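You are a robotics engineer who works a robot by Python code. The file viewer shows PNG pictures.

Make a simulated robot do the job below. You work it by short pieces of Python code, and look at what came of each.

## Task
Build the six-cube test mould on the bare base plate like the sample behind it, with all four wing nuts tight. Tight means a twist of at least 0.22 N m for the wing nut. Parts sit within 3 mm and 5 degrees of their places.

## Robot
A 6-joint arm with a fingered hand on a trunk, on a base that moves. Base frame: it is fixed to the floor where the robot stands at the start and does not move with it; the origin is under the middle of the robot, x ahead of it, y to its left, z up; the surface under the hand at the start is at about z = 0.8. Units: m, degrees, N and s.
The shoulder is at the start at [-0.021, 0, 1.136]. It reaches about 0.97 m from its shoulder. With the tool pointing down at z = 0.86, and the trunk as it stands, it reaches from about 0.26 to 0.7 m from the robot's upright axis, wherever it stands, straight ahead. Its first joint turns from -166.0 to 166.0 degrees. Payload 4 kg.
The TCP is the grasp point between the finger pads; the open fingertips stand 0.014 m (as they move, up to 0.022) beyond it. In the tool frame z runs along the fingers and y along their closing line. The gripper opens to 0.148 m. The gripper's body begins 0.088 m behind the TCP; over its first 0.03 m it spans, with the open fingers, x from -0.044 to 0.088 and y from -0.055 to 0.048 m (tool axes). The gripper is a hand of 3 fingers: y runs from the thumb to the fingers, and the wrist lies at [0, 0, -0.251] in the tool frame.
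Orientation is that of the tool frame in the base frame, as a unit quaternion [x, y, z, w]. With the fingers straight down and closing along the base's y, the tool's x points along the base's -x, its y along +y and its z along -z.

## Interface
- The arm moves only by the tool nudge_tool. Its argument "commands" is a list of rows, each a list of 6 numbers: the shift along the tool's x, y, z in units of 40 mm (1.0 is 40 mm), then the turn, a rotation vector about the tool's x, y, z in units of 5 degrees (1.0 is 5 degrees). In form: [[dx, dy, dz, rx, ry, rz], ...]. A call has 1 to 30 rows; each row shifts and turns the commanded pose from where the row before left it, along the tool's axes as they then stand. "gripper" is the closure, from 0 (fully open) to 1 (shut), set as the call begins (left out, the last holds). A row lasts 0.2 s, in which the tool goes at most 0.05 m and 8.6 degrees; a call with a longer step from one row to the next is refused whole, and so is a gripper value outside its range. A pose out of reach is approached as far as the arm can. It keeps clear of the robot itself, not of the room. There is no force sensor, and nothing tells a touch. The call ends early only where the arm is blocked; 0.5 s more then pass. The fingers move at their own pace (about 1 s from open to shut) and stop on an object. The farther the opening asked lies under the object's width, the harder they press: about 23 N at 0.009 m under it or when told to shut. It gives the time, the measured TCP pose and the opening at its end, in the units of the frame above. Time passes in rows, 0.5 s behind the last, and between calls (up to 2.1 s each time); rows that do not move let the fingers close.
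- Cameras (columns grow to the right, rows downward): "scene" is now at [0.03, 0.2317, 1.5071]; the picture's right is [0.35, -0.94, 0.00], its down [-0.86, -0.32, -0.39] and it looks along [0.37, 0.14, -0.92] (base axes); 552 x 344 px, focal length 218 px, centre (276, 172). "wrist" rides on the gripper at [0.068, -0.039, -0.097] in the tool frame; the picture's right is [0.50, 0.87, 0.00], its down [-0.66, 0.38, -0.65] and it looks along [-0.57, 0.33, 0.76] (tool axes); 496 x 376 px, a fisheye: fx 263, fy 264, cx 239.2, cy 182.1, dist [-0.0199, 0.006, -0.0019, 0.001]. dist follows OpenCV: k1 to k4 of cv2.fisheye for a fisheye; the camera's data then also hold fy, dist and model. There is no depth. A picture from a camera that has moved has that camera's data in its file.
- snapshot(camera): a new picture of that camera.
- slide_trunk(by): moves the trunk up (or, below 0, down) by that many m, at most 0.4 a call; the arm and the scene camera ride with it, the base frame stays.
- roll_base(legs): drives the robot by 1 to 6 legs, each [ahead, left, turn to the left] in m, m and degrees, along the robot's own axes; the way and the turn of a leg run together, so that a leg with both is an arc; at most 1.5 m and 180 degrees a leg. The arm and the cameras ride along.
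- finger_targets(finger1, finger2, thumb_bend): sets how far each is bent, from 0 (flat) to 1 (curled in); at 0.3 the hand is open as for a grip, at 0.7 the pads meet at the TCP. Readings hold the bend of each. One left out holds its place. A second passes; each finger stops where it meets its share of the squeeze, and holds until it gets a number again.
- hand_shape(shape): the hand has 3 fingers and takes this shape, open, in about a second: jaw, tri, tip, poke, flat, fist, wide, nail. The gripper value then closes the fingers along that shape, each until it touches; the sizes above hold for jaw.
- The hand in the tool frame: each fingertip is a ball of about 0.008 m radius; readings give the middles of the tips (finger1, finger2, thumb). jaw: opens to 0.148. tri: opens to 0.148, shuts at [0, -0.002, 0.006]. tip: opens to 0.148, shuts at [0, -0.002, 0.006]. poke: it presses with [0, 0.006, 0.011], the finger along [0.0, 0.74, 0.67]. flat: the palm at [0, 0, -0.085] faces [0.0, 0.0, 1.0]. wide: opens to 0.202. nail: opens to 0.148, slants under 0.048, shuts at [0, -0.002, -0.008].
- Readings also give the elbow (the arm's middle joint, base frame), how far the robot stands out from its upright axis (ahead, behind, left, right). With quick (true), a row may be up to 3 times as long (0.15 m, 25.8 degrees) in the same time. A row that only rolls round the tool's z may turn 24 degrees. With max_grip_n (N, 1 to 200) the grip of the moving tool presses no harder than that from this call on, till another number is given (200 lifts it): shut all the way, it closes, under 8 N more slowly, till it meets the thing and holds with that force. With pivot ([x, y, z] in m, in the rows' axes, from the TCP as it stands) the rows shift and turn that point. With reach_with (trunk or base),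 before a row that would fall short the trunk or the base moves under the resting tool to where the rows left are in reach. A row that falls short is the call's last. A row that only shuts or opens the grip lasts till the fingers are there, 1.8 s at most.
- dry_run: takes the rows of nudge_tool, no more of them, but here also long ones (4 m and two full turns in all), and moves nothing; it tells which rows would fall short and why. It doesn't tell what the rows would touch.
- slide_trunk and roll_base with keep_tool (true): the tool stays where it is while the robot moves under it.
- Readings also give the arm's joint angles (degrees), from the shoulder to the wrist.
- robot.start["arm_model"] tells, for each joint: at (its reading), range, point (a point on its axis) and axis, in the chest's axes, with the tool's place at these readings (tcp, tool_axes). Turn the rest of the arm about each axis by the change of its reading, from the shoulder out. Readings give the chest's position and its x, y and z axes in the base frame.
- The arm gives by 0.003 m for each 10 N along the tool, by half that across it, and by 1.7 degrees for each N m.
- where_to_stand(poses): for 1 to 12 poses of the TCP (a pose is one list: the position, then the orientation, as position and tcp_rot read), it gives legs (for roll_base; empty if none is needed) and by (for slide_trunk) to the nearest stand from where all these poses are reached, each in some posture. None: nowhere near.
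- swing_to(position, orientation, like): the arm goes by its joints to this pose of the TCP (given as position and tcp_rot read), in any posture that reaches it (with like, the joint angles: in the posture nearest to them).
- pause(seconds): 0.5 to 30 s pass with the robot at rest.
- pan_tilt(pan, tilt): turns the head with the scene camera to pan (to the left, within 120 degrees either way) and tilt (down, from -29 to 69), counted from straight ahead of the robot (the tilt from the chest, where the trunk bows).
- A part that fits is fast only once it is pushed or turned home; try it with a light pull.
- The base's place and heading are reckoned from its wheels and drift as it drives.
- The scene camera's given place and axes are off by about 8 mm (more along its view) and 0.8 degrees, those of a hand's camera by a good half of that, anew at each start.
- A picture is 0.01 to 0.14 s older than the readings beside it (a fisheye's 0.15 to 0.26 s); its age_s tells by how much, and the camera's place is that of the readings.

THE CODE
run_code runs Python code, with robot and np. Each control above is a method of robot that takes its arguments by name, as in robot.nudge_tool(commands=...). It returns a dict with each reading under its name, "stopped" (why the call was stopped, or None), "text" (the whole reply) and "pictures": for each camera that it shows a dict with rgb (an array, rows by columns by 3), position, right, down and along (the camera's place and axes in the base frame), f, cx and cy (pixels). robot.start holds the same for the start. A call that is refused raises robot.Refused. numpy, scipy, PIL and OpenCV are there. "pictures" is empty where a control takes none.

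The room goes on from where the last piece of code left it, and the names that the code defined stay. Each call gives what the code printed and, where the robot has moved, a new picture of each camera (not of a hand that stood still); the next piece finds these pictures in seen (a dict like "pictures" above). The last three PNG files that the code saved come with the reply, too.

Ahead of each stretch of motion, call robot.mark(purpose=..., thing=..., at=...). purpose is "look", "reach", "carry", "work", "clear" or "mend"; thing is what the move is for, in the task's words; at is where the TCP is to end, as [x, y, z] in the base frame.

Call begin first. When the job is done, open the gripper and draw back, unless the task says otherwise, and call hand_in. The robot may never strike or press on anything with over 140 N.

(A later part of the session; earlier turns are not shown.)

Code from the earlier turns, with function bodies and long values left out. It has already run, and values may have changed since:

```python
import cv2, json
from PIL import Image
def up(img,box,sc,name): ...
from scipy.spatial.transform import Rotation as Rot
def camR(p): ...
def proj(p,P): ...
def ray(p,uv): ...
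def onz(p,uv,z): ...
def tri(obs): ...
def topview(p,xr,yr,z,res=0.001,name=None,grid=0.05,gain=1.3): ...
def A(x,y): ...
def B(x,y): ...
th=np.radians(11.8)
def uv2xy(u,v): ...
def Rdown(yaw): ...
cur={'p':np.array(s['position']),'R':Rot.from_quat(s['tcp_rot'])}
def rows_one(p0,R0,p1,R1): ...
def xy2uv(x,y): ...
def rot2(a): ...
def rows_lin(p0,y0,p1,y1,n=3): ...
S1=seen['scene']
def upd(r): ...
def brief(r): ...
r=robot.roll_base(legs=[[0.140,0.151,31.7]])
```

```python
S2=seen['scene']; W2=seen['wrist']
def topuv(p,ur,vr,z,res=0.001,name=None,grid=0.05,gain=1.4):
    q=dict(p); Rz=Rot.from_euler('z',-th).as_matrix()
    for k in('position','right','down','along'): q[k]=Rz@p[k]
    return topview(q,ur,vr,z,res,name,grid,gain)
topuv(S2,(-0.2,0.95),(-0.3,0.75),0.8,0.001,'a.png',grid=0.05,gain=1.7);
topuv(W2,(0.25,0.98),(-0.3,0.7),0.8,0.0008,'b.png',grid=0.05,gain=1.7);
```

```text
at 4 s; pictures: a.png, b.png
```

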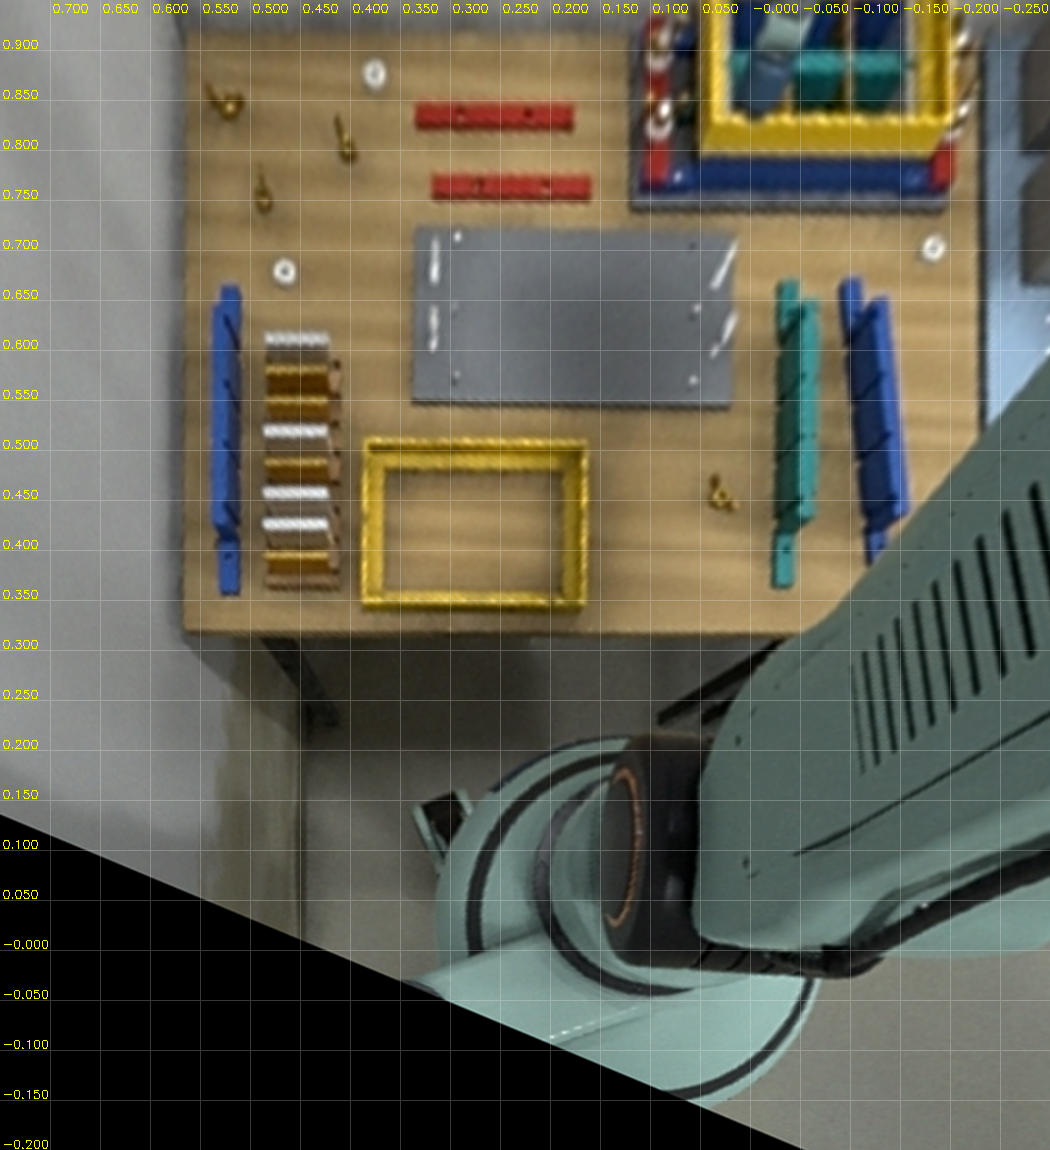

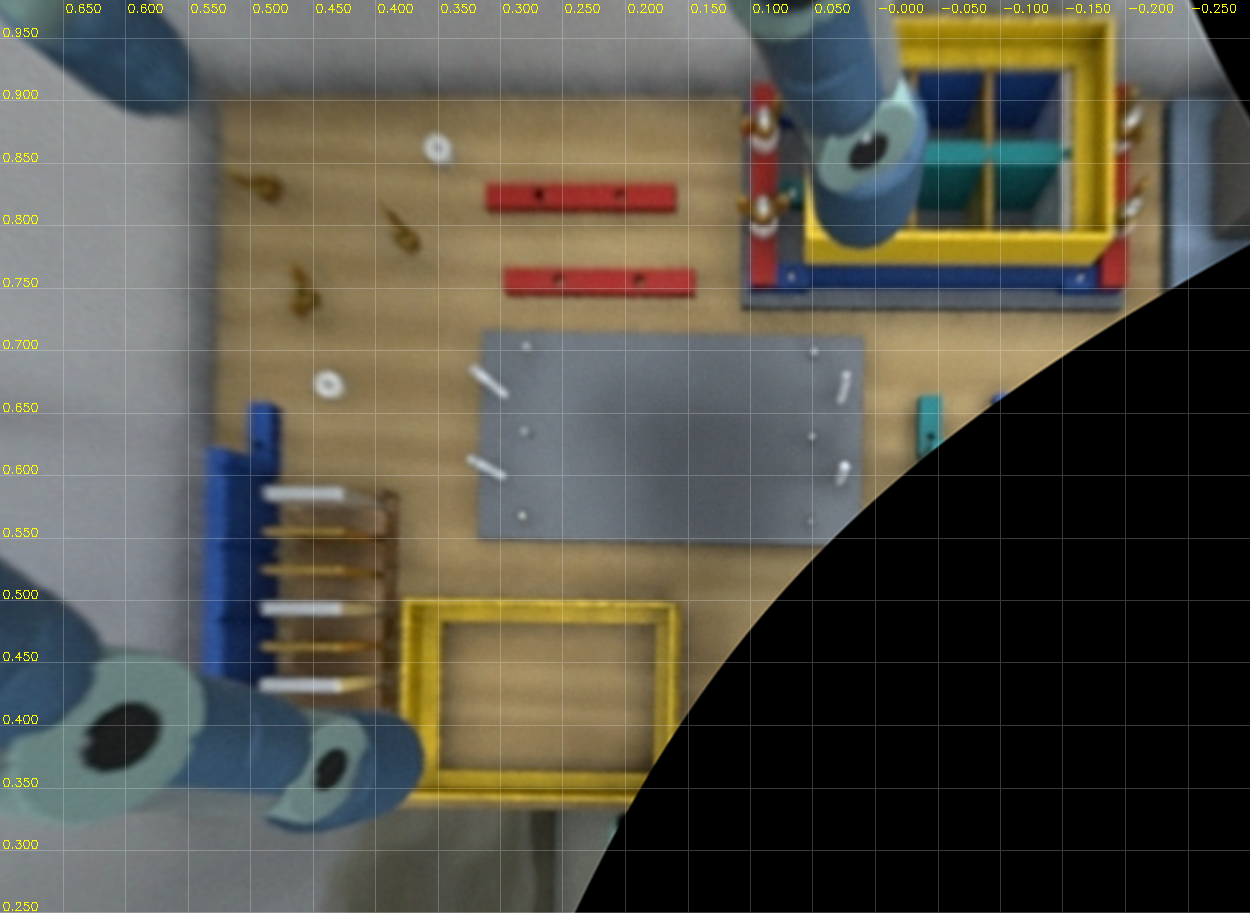

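```python
r=robot.roll_base(legs=[[0.0757,-0.011,0]])
upd(r); print(r['text'])
```

```text
time_s: 5.4
position: [0.5686, 0.278, 1.1789]
tcp_rot: [-0.267, 0.964, 0.0, 0.0]
opening: 0.148
shape: jaw
bend: [0.3, 0.3, 0.3]
fingertips: [[0.0705, 0.0411, 0.0063], [-0.0704, 0.041, 0.0056], [-0.001, -0.0816, 0.0059]]
joint angles: [22.9, 1.4, 0.0, 100.5, 2.9, 71.7, -113.7]
elbow: [0.2298, 0.231, 1.4999]
trunk travel left (down, up): [-0.285, 0.032]
robot x, y, heading: [0.165, 0.2114, 31.1]
stands out: [0.463, 0.269, 0.345, 0.26]
chest position: [0.1233, 0.1852, 1.1403]
chest axes: [[0.8495, 0.5134, -0.1215], [-0.5172, 0.8559, 0.0002], [0.1041, 0.0627, 0.9926]]
head pan, tilt: [-42.0, 62.0]
at 5 s; pictures: scene, wrist
```

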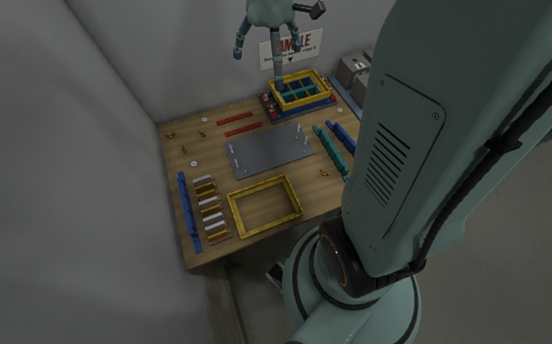

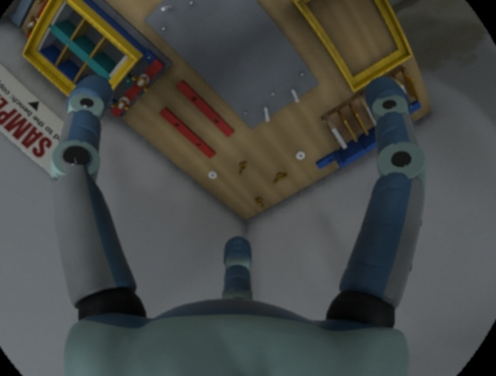

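```python
import pickle, os
RB=Rot.from_euler('z',th)      # bench frame -> base frame
RBm=RB.as_matrix()
def toB(p):
    q=dict(p)
    for k in('position','right','down','along'): q[k]=RBm.T@np.array(p[k])
    return q
def upd(r):
    cur['p']=RBm.T@np.array(r['position']); cur['R']=RB.inv()*Rot.from_quat(r['tcp_rot']); cur['r']=r
upd(r)
cmd={'p':cur['p'].copy(),'R':cur['R']}
def yawof(R):
    y=R.apply([0,1,0]); return np.degrees(np.arctan2(-y[0],y[1]))
LOG={}
def keep(tag,pics):
    d={c:toB(p) for c,p in pics.items()}
    d['p']=cur['p'].copy(); d['R']=cur['R']; d['r']={k:v for k,v in cur['r'].items() if k!='pictures'}
    LOG[tag]=d; return d
def snap(tag):
    pics={}
    for c in('wrist','scene'): pics.update(robot.snapshot(camera=c)['pictures'])
    return keep(tag,pics)
def mark(purpose,thing,at): robot.mark(purpose=purpose,thing=thing,at=[float(x) for x in RBm@np.array(at,float)])
def plan(wps,vmax=0.042,wmax=8.0,acc=0.4,rnd=0.03,start=None):
    """wps: list of (p,R). Returns poses, one per row, on a smooth path."""
    p0,R0=start or (cmd['p'],cmd['R'])
    P=[np.array(p0,float)]+[np.array(w[0],float) for w in wps]; RR=[R0]+[w[1] for w in wps]
    L=[max(np.linalg.norm(P[i+1]-P[i])/vmax,np.degrees((RR[i].inv()*RR[i+1]).magnitude())/wmax,1e-6) for i in range(len(wps))]
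    S=np.r_[0,np.cumsum(L)]; T=S[-1]
    def at(s):
        s=min(max(s,0),T); i=min(np.searchsorted(S,s,side='right')-1,len(L)-1); a=(s-S[i])/L[i]
        return P[i]+(P[i+1]-P[i])*a, RR[i]*Rot.from_rotvec((RR[i].inv()*RR[i+1]).as_rotvec()*a)
    n=1
    while True:
        w=np.array([min(1,acc*(k+1),acc*1.0*(n-k)) for k in range(n)])
        if w.sum()>=T-1e-9: break
        n+=1
    ss=np.cumsum(w)/w.sum()*T
    return [at(x) for x in ss]
def torows(poses,start=None):
    p,R=start or (cmd['p'],cmd['R']); rows=[]
    for p1,R1 in poses:
        rows.append([float(x) for x in rows_one(p,R,p1,R1)]); p,R=p1,R1
    return rows
def show():
    r=cur['r']; e=cur['p']-cmd['p']; er=np.degrees((cur['R']*cmd['R'].inv()).as_rotvec())
    print('t=%.1f stop=%s p=%s yaw=%.2f err_mm=%s err_deg=%s open=%.4f bend=%s j=%s'%(r['time_s'],r['stopped'],cur['p'].round(4),yawof(cur['R']),(e*1000).round(1),er.round(2),r['opening'],r['bend'],r['joint angles']))
def run(poses,grip=None,tag=None,**kw):
    for i in range(0,len(poses),30):
        ch=poses[i:i+30]; a=dict(commands=torows(ch),**kw)
        if grip is not None: a['gripper']=float(grip)
        r=robot.nudge_tool(**a); upd(r)
        cmd['p'],cmd['R']=np.array(ch[-1][0]),ch[-1][1]
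        if r['stopped']:
            print('STOPPED',r['text']); break
    show()
    if tag: keep(tag,r['pictures'])
    return r
def go(wps,grip=None,tag=None,vmax=0.042,wmax=8.0,acc=0.4,**kw):
    return run(plan(wps,vmax,wmax,acc),grip,tag,**kw)
def dry(wps,**kw):
    ps=plan(wps,**kw); ps=ps[::-1][::int(np.ceil(len(ps)/30))][::-1]
    return robot.dry_run(commands=torows(ps))['text']
keep('s3',seen)
print(cur['p'],yawof(cur['R']))
mark('reach','blue side wall',[0.52,-0.11,0.835])
r=go([([0.54,0.09,0.98],Rdown(8))],grip=0.5,tag='a1')
print(r['text']); print(r['pictures'].keys())
```

```text
[0.6134 0.1558 1.1789] 19.162371855647017
t=7.3 stop=None p=[0.5407 0.0887 0.9794] yaw=8.35 err_mm=[ 0.7 -1.3 -0.6] err_deg=[0.12 0.11 0.35] open=0.0682 bend=[0.53, 0.53, 0.5] j=[32.9, 9.1, 0.0, 129.6, 6.6, 35.7, -117.2]
time_s: 7.3
position: [0.5111, 0.1974, 0.9794]
tcp_rot: [-0.175, 0.985, 0.001, -0.001]
opening: 0.0682
shape: jaw
bend: [0.53, 0.53, 0.5]
fingertips: [[0.0341, 0.0204, 0.0053], [-0.0343, 0.0204, 0.0048], [0.0001, -0.0448, 0.0049]]
joint angles: [32.9, 9.1, 0.0, 129.6, 6.6, 35.7, -117.2]
elbow: [0.2796, 0.2239, 1.4863]
joints allow a turn about the tool's z of: [290.0, -50.0]
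trunk travel left (down, up): [-0.285, 0.032]
robot x, y, heading: [0.1653, 0.2116, 31.1]
stands out: [0.362, 0.27, 0.346, 0.27]
chest position: [0.1206, 0.1865, 1.1397]
chest axes: [[0.8496, 0.5134, -0.1207], [-0.5172, 0.8559, -0.0001], [0.1033, 0.0625, 0.9927]]
head pan, tilt: [-42.0, 62.0]
dict_keys([])
at 7 s; pictures: scene, wrist
```

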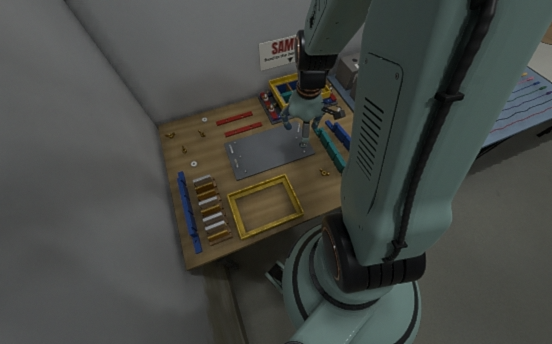

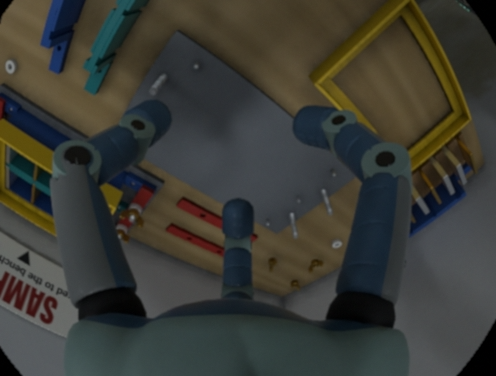

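```python
def run(poses,grip=None,tag=None,**kw):
    for i in range(0,len(poses),30):
        ch=poses[i:i+30]; a=dict(commands=torows(ch),**kw)
        if grip is not None: a['gripper']=float(grip)
        r=robot.nudge_tool(**a); upd(r)
        cmd['p'],cmd['R']=np.array(ch[-1][0]),ch[-1][1]
        if r['stopped']:
            print('STOPPED',r['text']); break
    show()
    return r
def view(p,box=None,sc=3,name='a.png',gain=1.6,marks=None,lines=None,ticks=True,gamma=1.0):
    img=p['rgb']; H,W=img.shape[:2]
    x0,y0,x1,y1=box or (0,0,W,H); x0=max(0,int(x0));y0=max(0,int(y0));x1=min(W,int(x1));y1=min(H,int(y1))
    im=cv2.resize(img[y0:y1,x0:x1],None,fx=sc,fy=sc,interpolation=cv2.INTER_CUBIC)
    im=(np.clip(im.astype(float)*gain/255,0,1)**gamma*255).astype(np.uint8).copy()
    f=lambda uv:(int(round(((uv[0]-x0+.5)*sc-.5)*16)),int(round(((uv[1]-y0+.5)*sc-.5)*16)))
    if lines is not None:
        for L in lines:
            L=np.asarray(L,float)
            pts=np.concatenate([np.linspace(L[i],L[i+1],12 if len(L)<8 else 2) for i in range(len(L)-1)])
            uv=proj(p,pts)
            for i in range(len(uv)-1):
                if np.abs(uv[i:i+2]).max()<3000: cv2.line(im,f(uv[i]),f(uv[i+1]),(255,0,255),1,cv2.LINE_AA,4)
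    if marks is not None:
        for P in marks:
            uv=proj(p,P) if len(P)==3 else P
            if np.abs(uv).max()<3000: cv2.circle(im,f(uv),32,(0,255,0),1,cv2.LINE_AA,4)
    if ticks:
        stp=50 if sc<3.5 else (20 if sc<7 else 10)
        for x in range(int(np.ceil(x0/stp))*stp,x1,stp):
            X=int((x-x0+.5)*sc); cv2.line(im,(X,0),(X,8),(255,255,0),1); cv2.putText(im,str(x),(X+2,18),0,0.4,(255,255,0),1)
        for y in range(int(np.ceil(y0/stp))*stp,y1,stp):
            Y=int((y-y0+.5)*sc); cv2.line(im,(0,Y),(8,Y),(255,255,0),1); cv2.putText(im,str(y),(10,Y+4),0,0.4,(255,255,0),1)
    if name: Image.fromarray(im).save(name)
    return im
d=keep('a1',seen); d2=snap('a1b')
print({k:v for k,v in d['wrist'].items() if k!='rgb'})
print({k:v for k,v in d2['wrist'].items() if k!='rgb'})
print(np.abs(d['wrist']['rgb'].astype(float)-d2['wrist']['rgb']).mean())
view(d['wrist'],sc=3);
for t in('s3','a1'):
    w=LOG[t]['wrist']; print(LOG[t]['R'].inv().apply(w['position']-LOG[t]['p']), (LOG[t]['R'].inv().as_matrix()@camR(w)).T)
```

```text
{'position': array([0.4799, 0.0414, 1.0744]), 'right': array([-0.6222,  0.7828,  0.0036]), 'down': array([0.5937, 0.4688, 0.6541]), 'along': array([ 0.5102,  0.4091, -0.7565]), 'f': 263.0, 'cx': 239.2, 'cy': 182.1, 'fy': 264.0, 'dist': array([-0.0199,  0.006 , -0.0019,  0.001 ]), 'model': 'fisheye', 'age_s': 0.193}
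{'position': array([0.4799, 0.0414, 1.0744]), 'right': array([-0.6222,  0.7828,  0.0036]), 'down': array([0.5937, 0.4688, 0.6541]), 'along': array([ 0.5102,  0.4091, -0.7565]), 'f': 263.0, 'cx': 239.2, 'cy': 182.1, 'fy': 264.0, 'dist': array([-0.0199,  0.006 , -0.0019,  0.001 ]), 'model': 'fisheye', 'age_s': 0.193}
0.9576952499428049
[ 0.0654 -0.0384 -0.0962] [[ 0.5029  0.8644  0.    ]
 [-0.6537  0.3804 -0.6543]
 [-0.5656  0.329   0.7562]]
[ 0.0671 -0.0377 -0.095 ] [[ 0.5019  0.8648 -0.0008]
 [-0.6544  0.3791 -0.6543]
 [-0.5655  0.3289  0.7564]]
at 7 s; pictures: a.png
```

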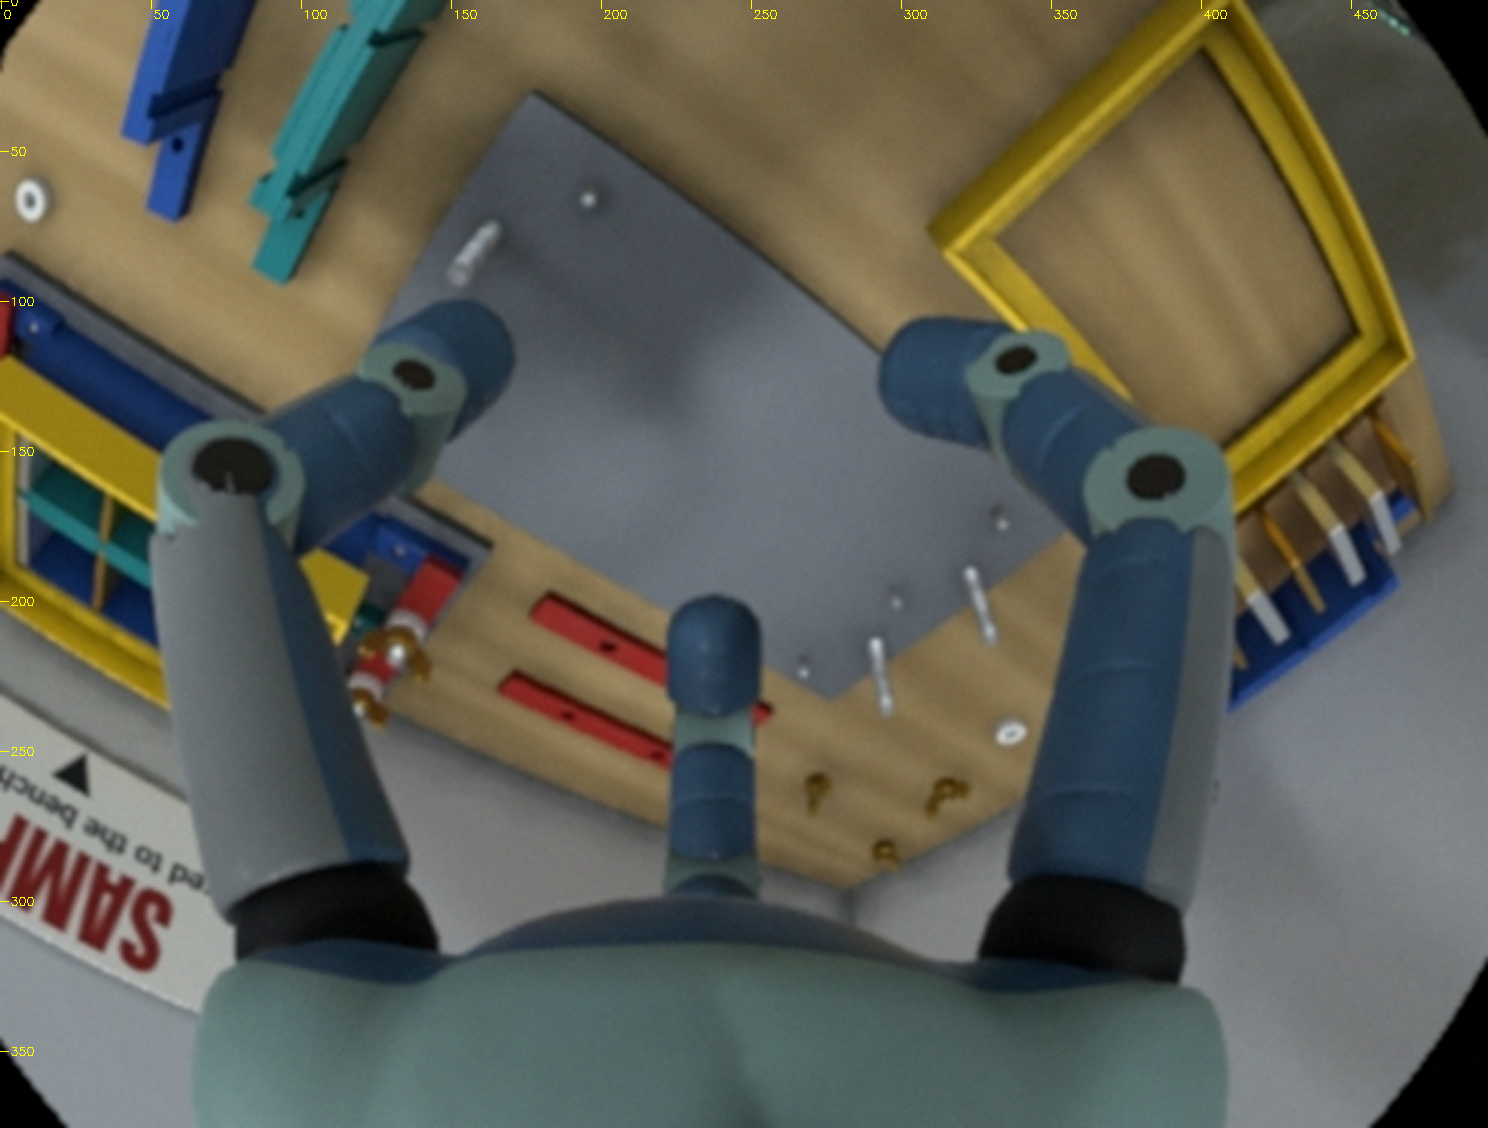

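```python
r=robot.snapshot(camera='wrist'); print({k:v for k,v in r.items() if k!='pictures'})
w=toB(r['pictures']['wrist']); print(w['position'])
print(cmd['p'], cmd['R'].inv().apply(w['position']-cmd['p']), (cmd['R'].inv().as_matrix()@camR(w)).T)
print([m for m in dir(robot) if not m.startswith('_')])
```

```text
{'stopped': None, 'text': 'taken', 'taken': ''}
[0.4799 0.0414 1.0744]
[0.54 0.09 0.98] [ 0.0663 -0.0397 -0.0944] [[ 0.5072  0.8617 -0.0036]
 [-0.6532  0.3816 -0.6541]
 [-0.5622  0.3341  0.7565]]
['Refused', 'start']
at 7 s; pictures: none, as the robot has not moved
```

```python
def snap(tag,n=4,cams=('wrist','scene')):
    pics={}
    for c in cams:
        acc=[]
        for i in range(n):
            p=robot.snapshot(camera=c)['pictures'][c]; acc.append(p['rgb'].astype(np.float32))
        p=dict(p); p['rgb']=np.mean(acc[1:] if n>1 else acc,0); pics[c]=p
    d=keep(tag,pics); d['cp']=cmd['p'].copy(); d['cR']=cmd['R']; return d
snap('a1')
r=go([([0.52,-0.114,0.93],Rdown(5.5))],grip=0.62)
d=snap('a2'); view(d['wrist'],sc=3);
```

```text
t=9.3 stop=None p=[ 0.5206 -0.1155  0.9313] yaw=5.69 err_mm=[ 0.6 -1.5  1.3] err_deg=[ 0.11 -0.12  0.19] open=0.0559 bend=[0.55, 0.55, 0.55] j=[60.2, 25.4, 0.0, 116.9, 10.9, 34.7, -145.4]
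at 9 s; pictures: scene, wrist, a.png
```

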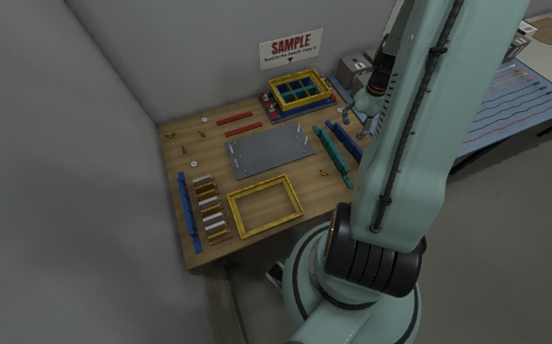

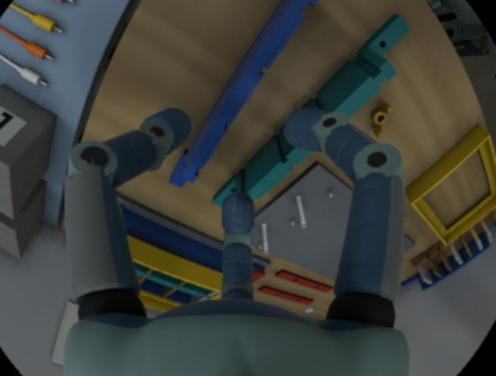

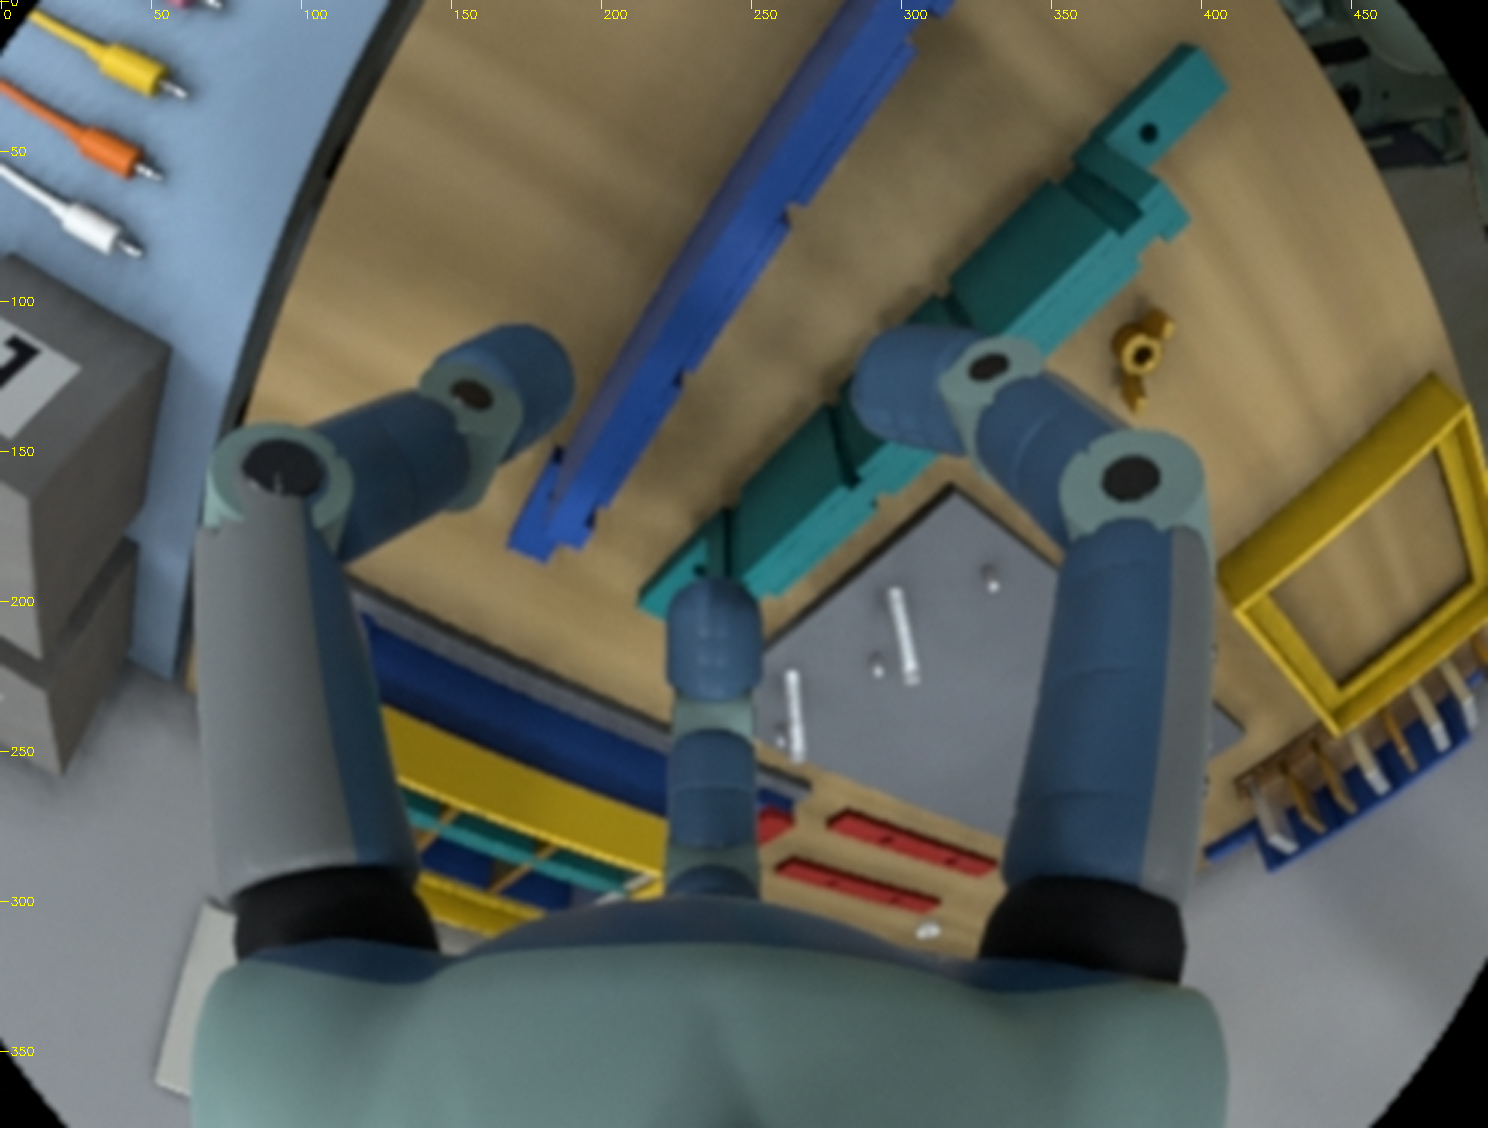

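```python
def E(x,y,sc=3,x0=0,y0=0): return (x0+(x+.5)/sc-.5,y0+(y+.5)/sc-.5)
a1=LOG['a1']['wrist']; a2=LOG['a2']['wrist']; s3=LOG['s3']['wrist']
for n,p,q in [('plate NR',(535,92),(953,489)),('dowel NR tip',(588,199),(993,585)),('stud NR base',(492,230),(895,593)),('stud NR top',(458,275),(912,680)),('blue far a',(147,207),(508,546)),('blue far b',(178,221),(545,562)),('teal far a',(251,264),(640,603)),('collar top',(946,252),(1238,612)),('collar bot',(929,229),(1218,577)),('bar hole',(608,647),(886,839)),('bar2 hole',(568,715),(832,881)),('blue top far',(122,133),(547,535)),('sample plate corner',(493,545),(810,783))]:
    X,e=tri([(a1,E(*p)),(a2,E(*q))]); print(n,X,np.round(e,1).ravel())
view(s3,(0,0,496,260),sc=3,name='a.png');
view(a2,(150,0,420,220),sc=5.5,name='b.png',gain=2);
view(a1,(0,0,220,170),sc=6,name='c.png',gain=2);
```

```text
plate NR [0.5467 0.0141 0.7933] [-0.2  0.2  0.3 -0.2]
dowel NR tip [0.5643 0.0525 0.808 ] [-0.   0.1  0.1 -0.1]
stud NR base [0.5976 0.0301 0.7979] [ 0.1 -0.1 -0.1  0.1]
stud NR top [0.5982 0.0303 0.8434] [-0.2  0.3  0.2 -0.2]
blue far a [ 0.6672 -0.1118  0.7985] [ 0.1 -0.1 -0.1  0.1]
blue far b [ 0.6671 -0.095   0.7966] [-0.1  0.2  0.2 -0.2]
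teal far a [ 0.6641 -0.0526  0.7983] [ 0.6 -0.6 -0.5  0.6]
collar top [0.4984 0.1566 0.8213] [ 0.1 -0.1 -0.1  0.1]
collar bot [0.498  0.1553 0.7993] [ 0.1 -0.1 -0.   0. ]
bar hole [0.7633 0.1919 0.791 ] [ 0.1 -0.1 -0.1  0.1]
bar2 hole [0.8315 0.2066 0.7903] [ 0.2 -0.2 -0.1  0.2]
blue top far [ 0.6192 -0.1115  0.838 ] [ 0.1 -0.1 -0.1  0.1]
sample plate corner [0.7422 0.1087 0.7863] [ 0. -0. -0.  0.]
at 9 s; pictures: a.png, b.png, c.png
```

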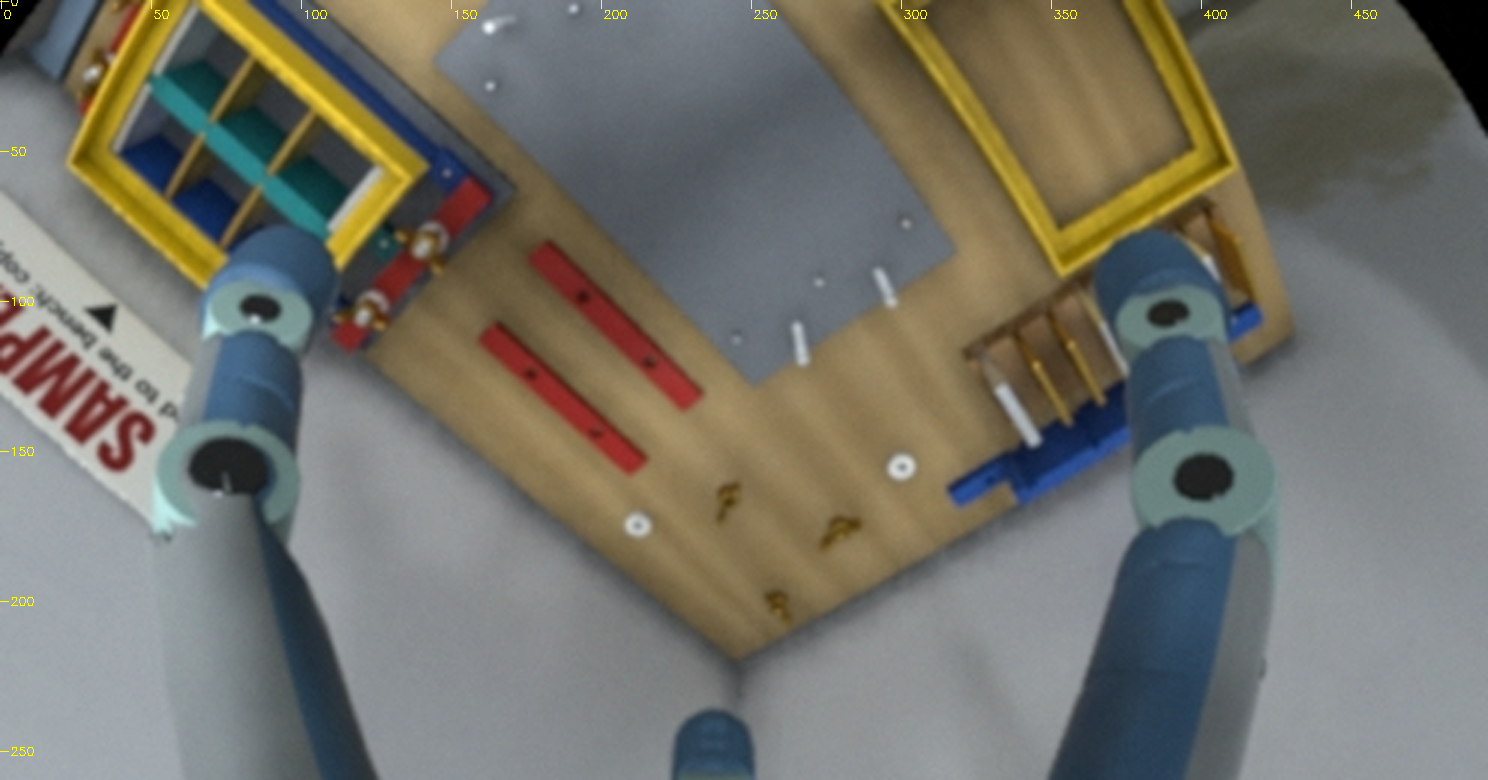

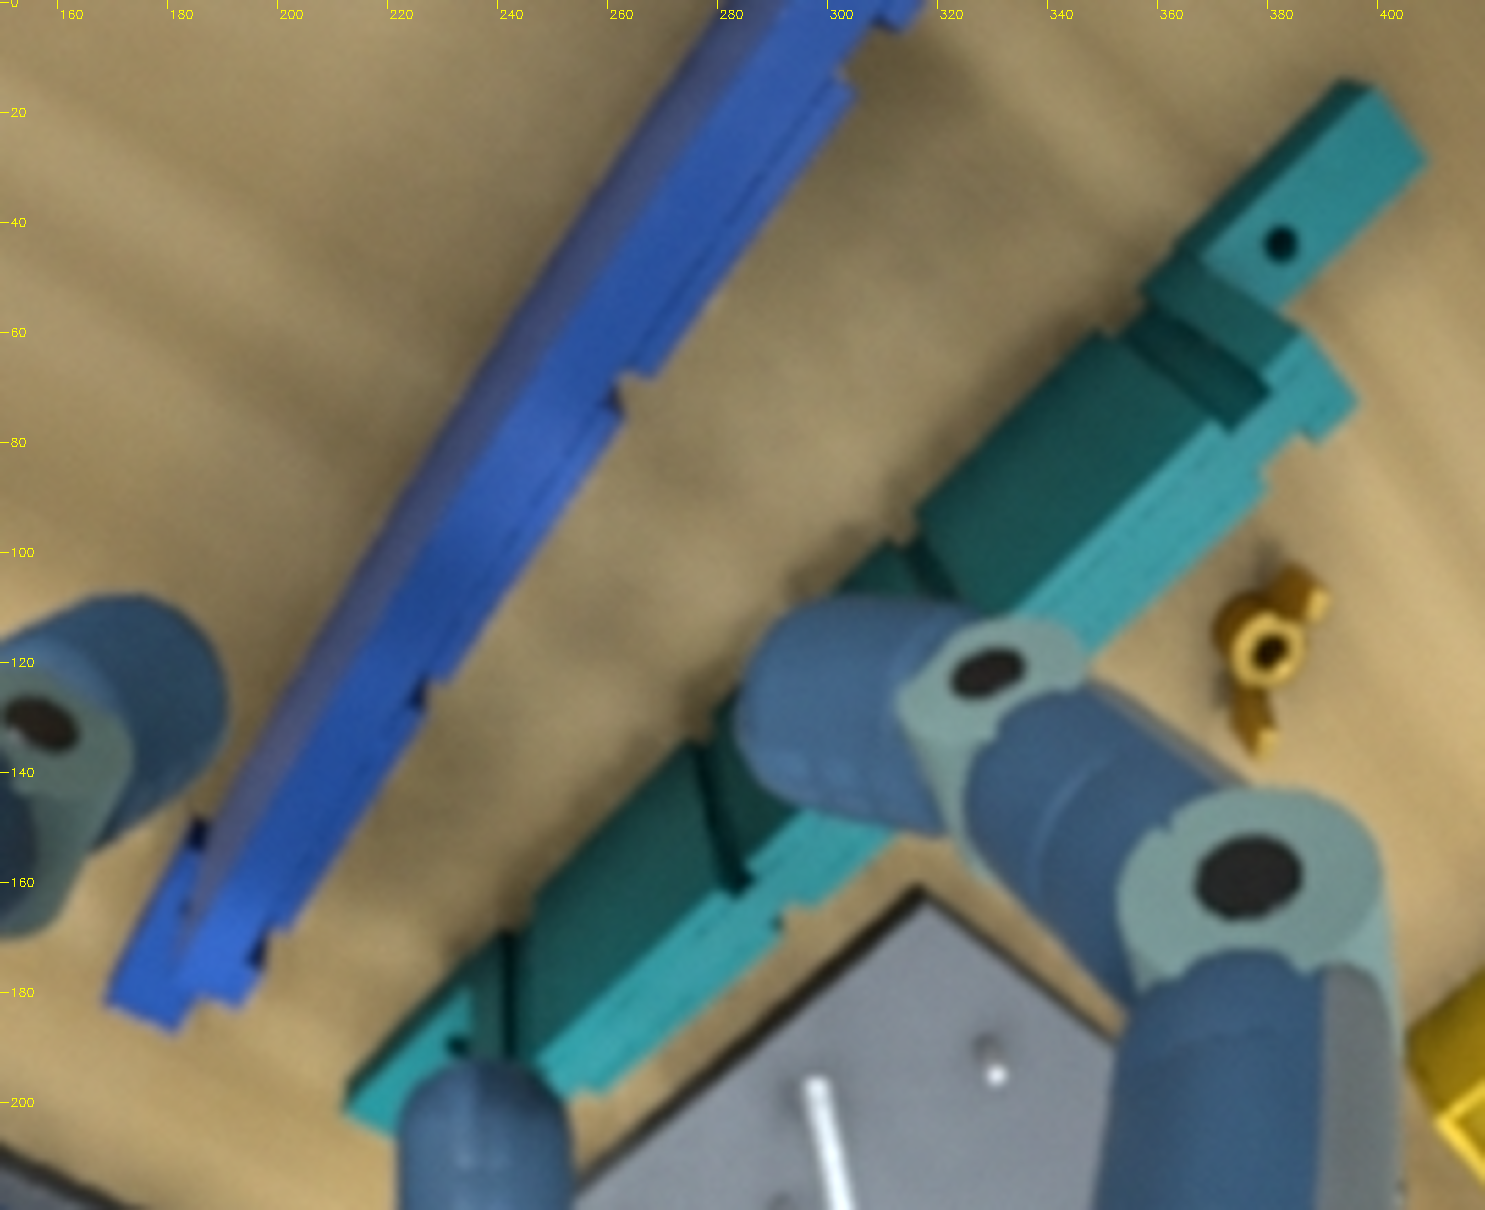

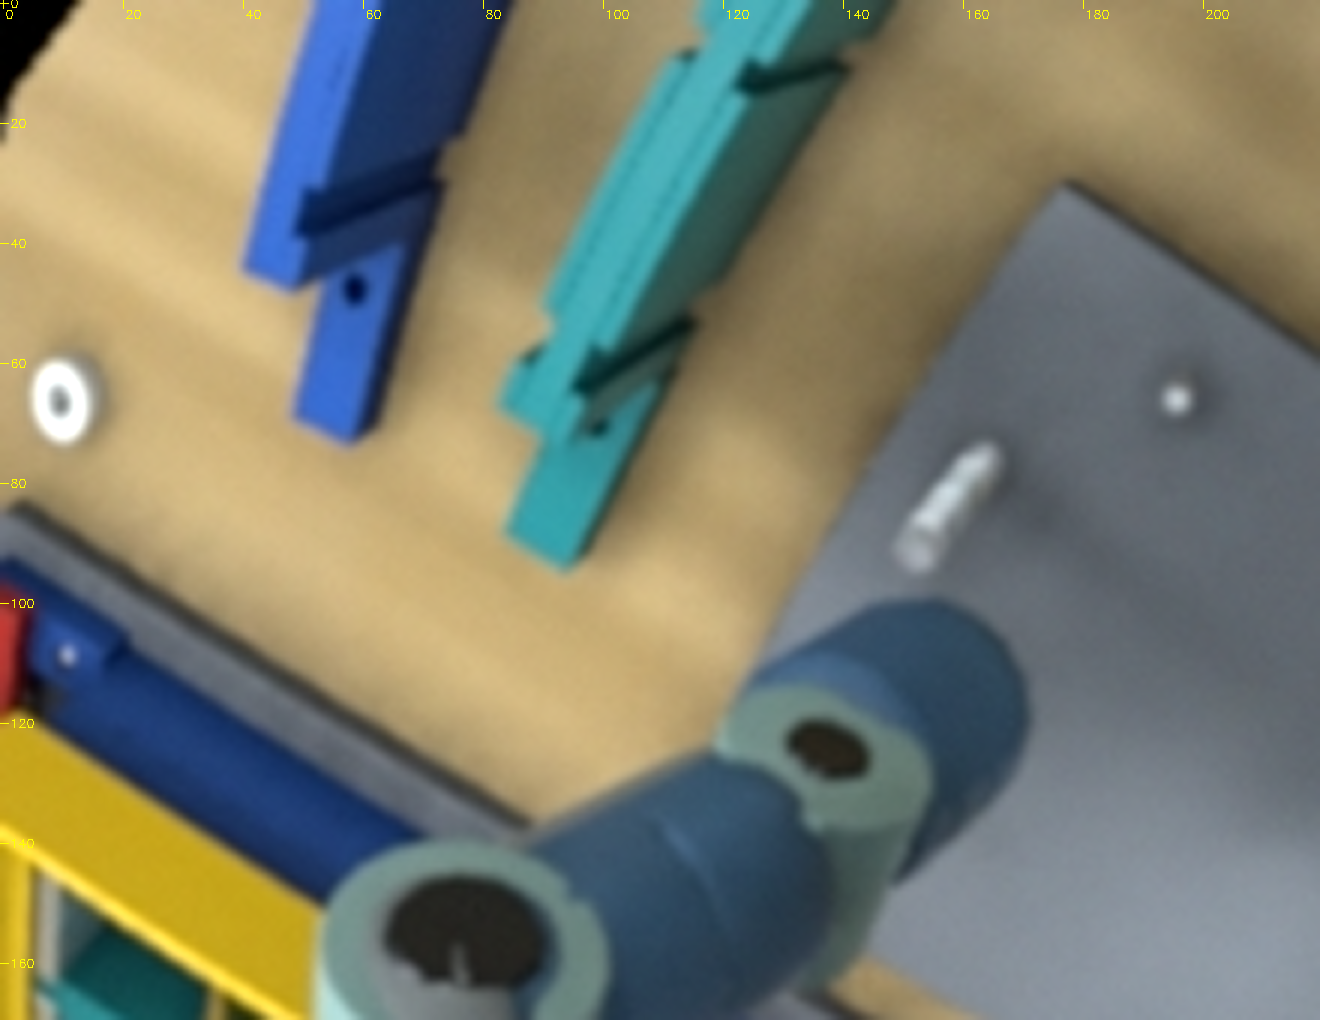

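```python
CAM_T=np.array([0.0675,-0.039,-0.097]); 
CAM_R=np.array([[0.5,0.8660,0.0],[-0.6553,0.3783,-0.6538],[-0.5662,0.3269,0.7567]]).T
u_,_,v_=np.linalg.svd(CAM_R); CAM_R=u_@v_
def toolcam(p):
    q=dict(p); q['position']=CAM_T; q['right'],q['down'],q['along']=CAM_R.T; return q
tc=toolcam(a1)
def fingerpt(uv,ang,off):
    a=np.radians(ang); e=np.array([np.cos(a),np.sin(a),0]); n=np.array([-np.sin(a),np.cos(a),0])
    if n@CAM_T<0: n=-n
    d=ray(tc,uv); t=(off-n@CAM_T)/(n@d); X=CAM_T+t*d
    return np.array([X@e,X[2]])
print('open', fingerpt(E(1203,476),30,0.011),fingerpt(E(1168,313),30,0.009),fingerpt(E(228,466),-90,0.011),fingerpt(E(260,308),-90,0.009))
print('068', fingerpt(E(1156,477),30,0.011),fingerpt(E(1016,359),30,0.009),fingerpt(E(233,464),-90,0.011),fingerpt(E(413,375),-90,0.009))
print('056', fingerpt(E(1131,478),30,0.011),fingerpt(E(988,367),30,0.009),fingerpt(E(283,466),-90,0.011),fingerpt(E(471,394),-90,0.009))
print('base',fingerpt(E(1095,930),30,0.0),fingerpt(E(335,915),-90,0.0))
for t in('a1','a2'):
    print(LOG[t]['r']['fingertips'],proj(tc,np.array(LOG[t]['r']['fingertips']))*3+1)
```

```text
open [ 0.0608 -0.0424] [ 0.0724 -0.0114] [ 0.0621 -0.0415] [ 0.0741 -0.0113]
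068 [ 0.0565 -0.0399] [ 0.0508 -0.0071] [ 0.0618 -0.041 ] [ 0.0505 -0.0113]
056 [ 0.0542 -0.0385] [ 0.0468 -0.0061] [ 0.0571 -0.0383] [ 0.0425 -0.0099]
base [ 0.0362 -0.0764] [ 0.0372 -0.0753]
[[0.0341, 0.0204, 0.0053], [-0.0343, 0.0204, 0.0048], [0.0001, -0.0448, 0.0049]] [[945.5283 399.6186]
 [721.3506 662.7253]
 [463.2532 384.1504]]
[[0.031, 0.0175, 0.0067], [-0.0313, 0.0186, 0.0055], [0.0005, -0.0354, 0.0062]] [[917.2901 401.0011]
 [721.0841 648.2168]
 [521.0524 402.3835]]
at 9 s; pictures: none, as the robot has not moved
```

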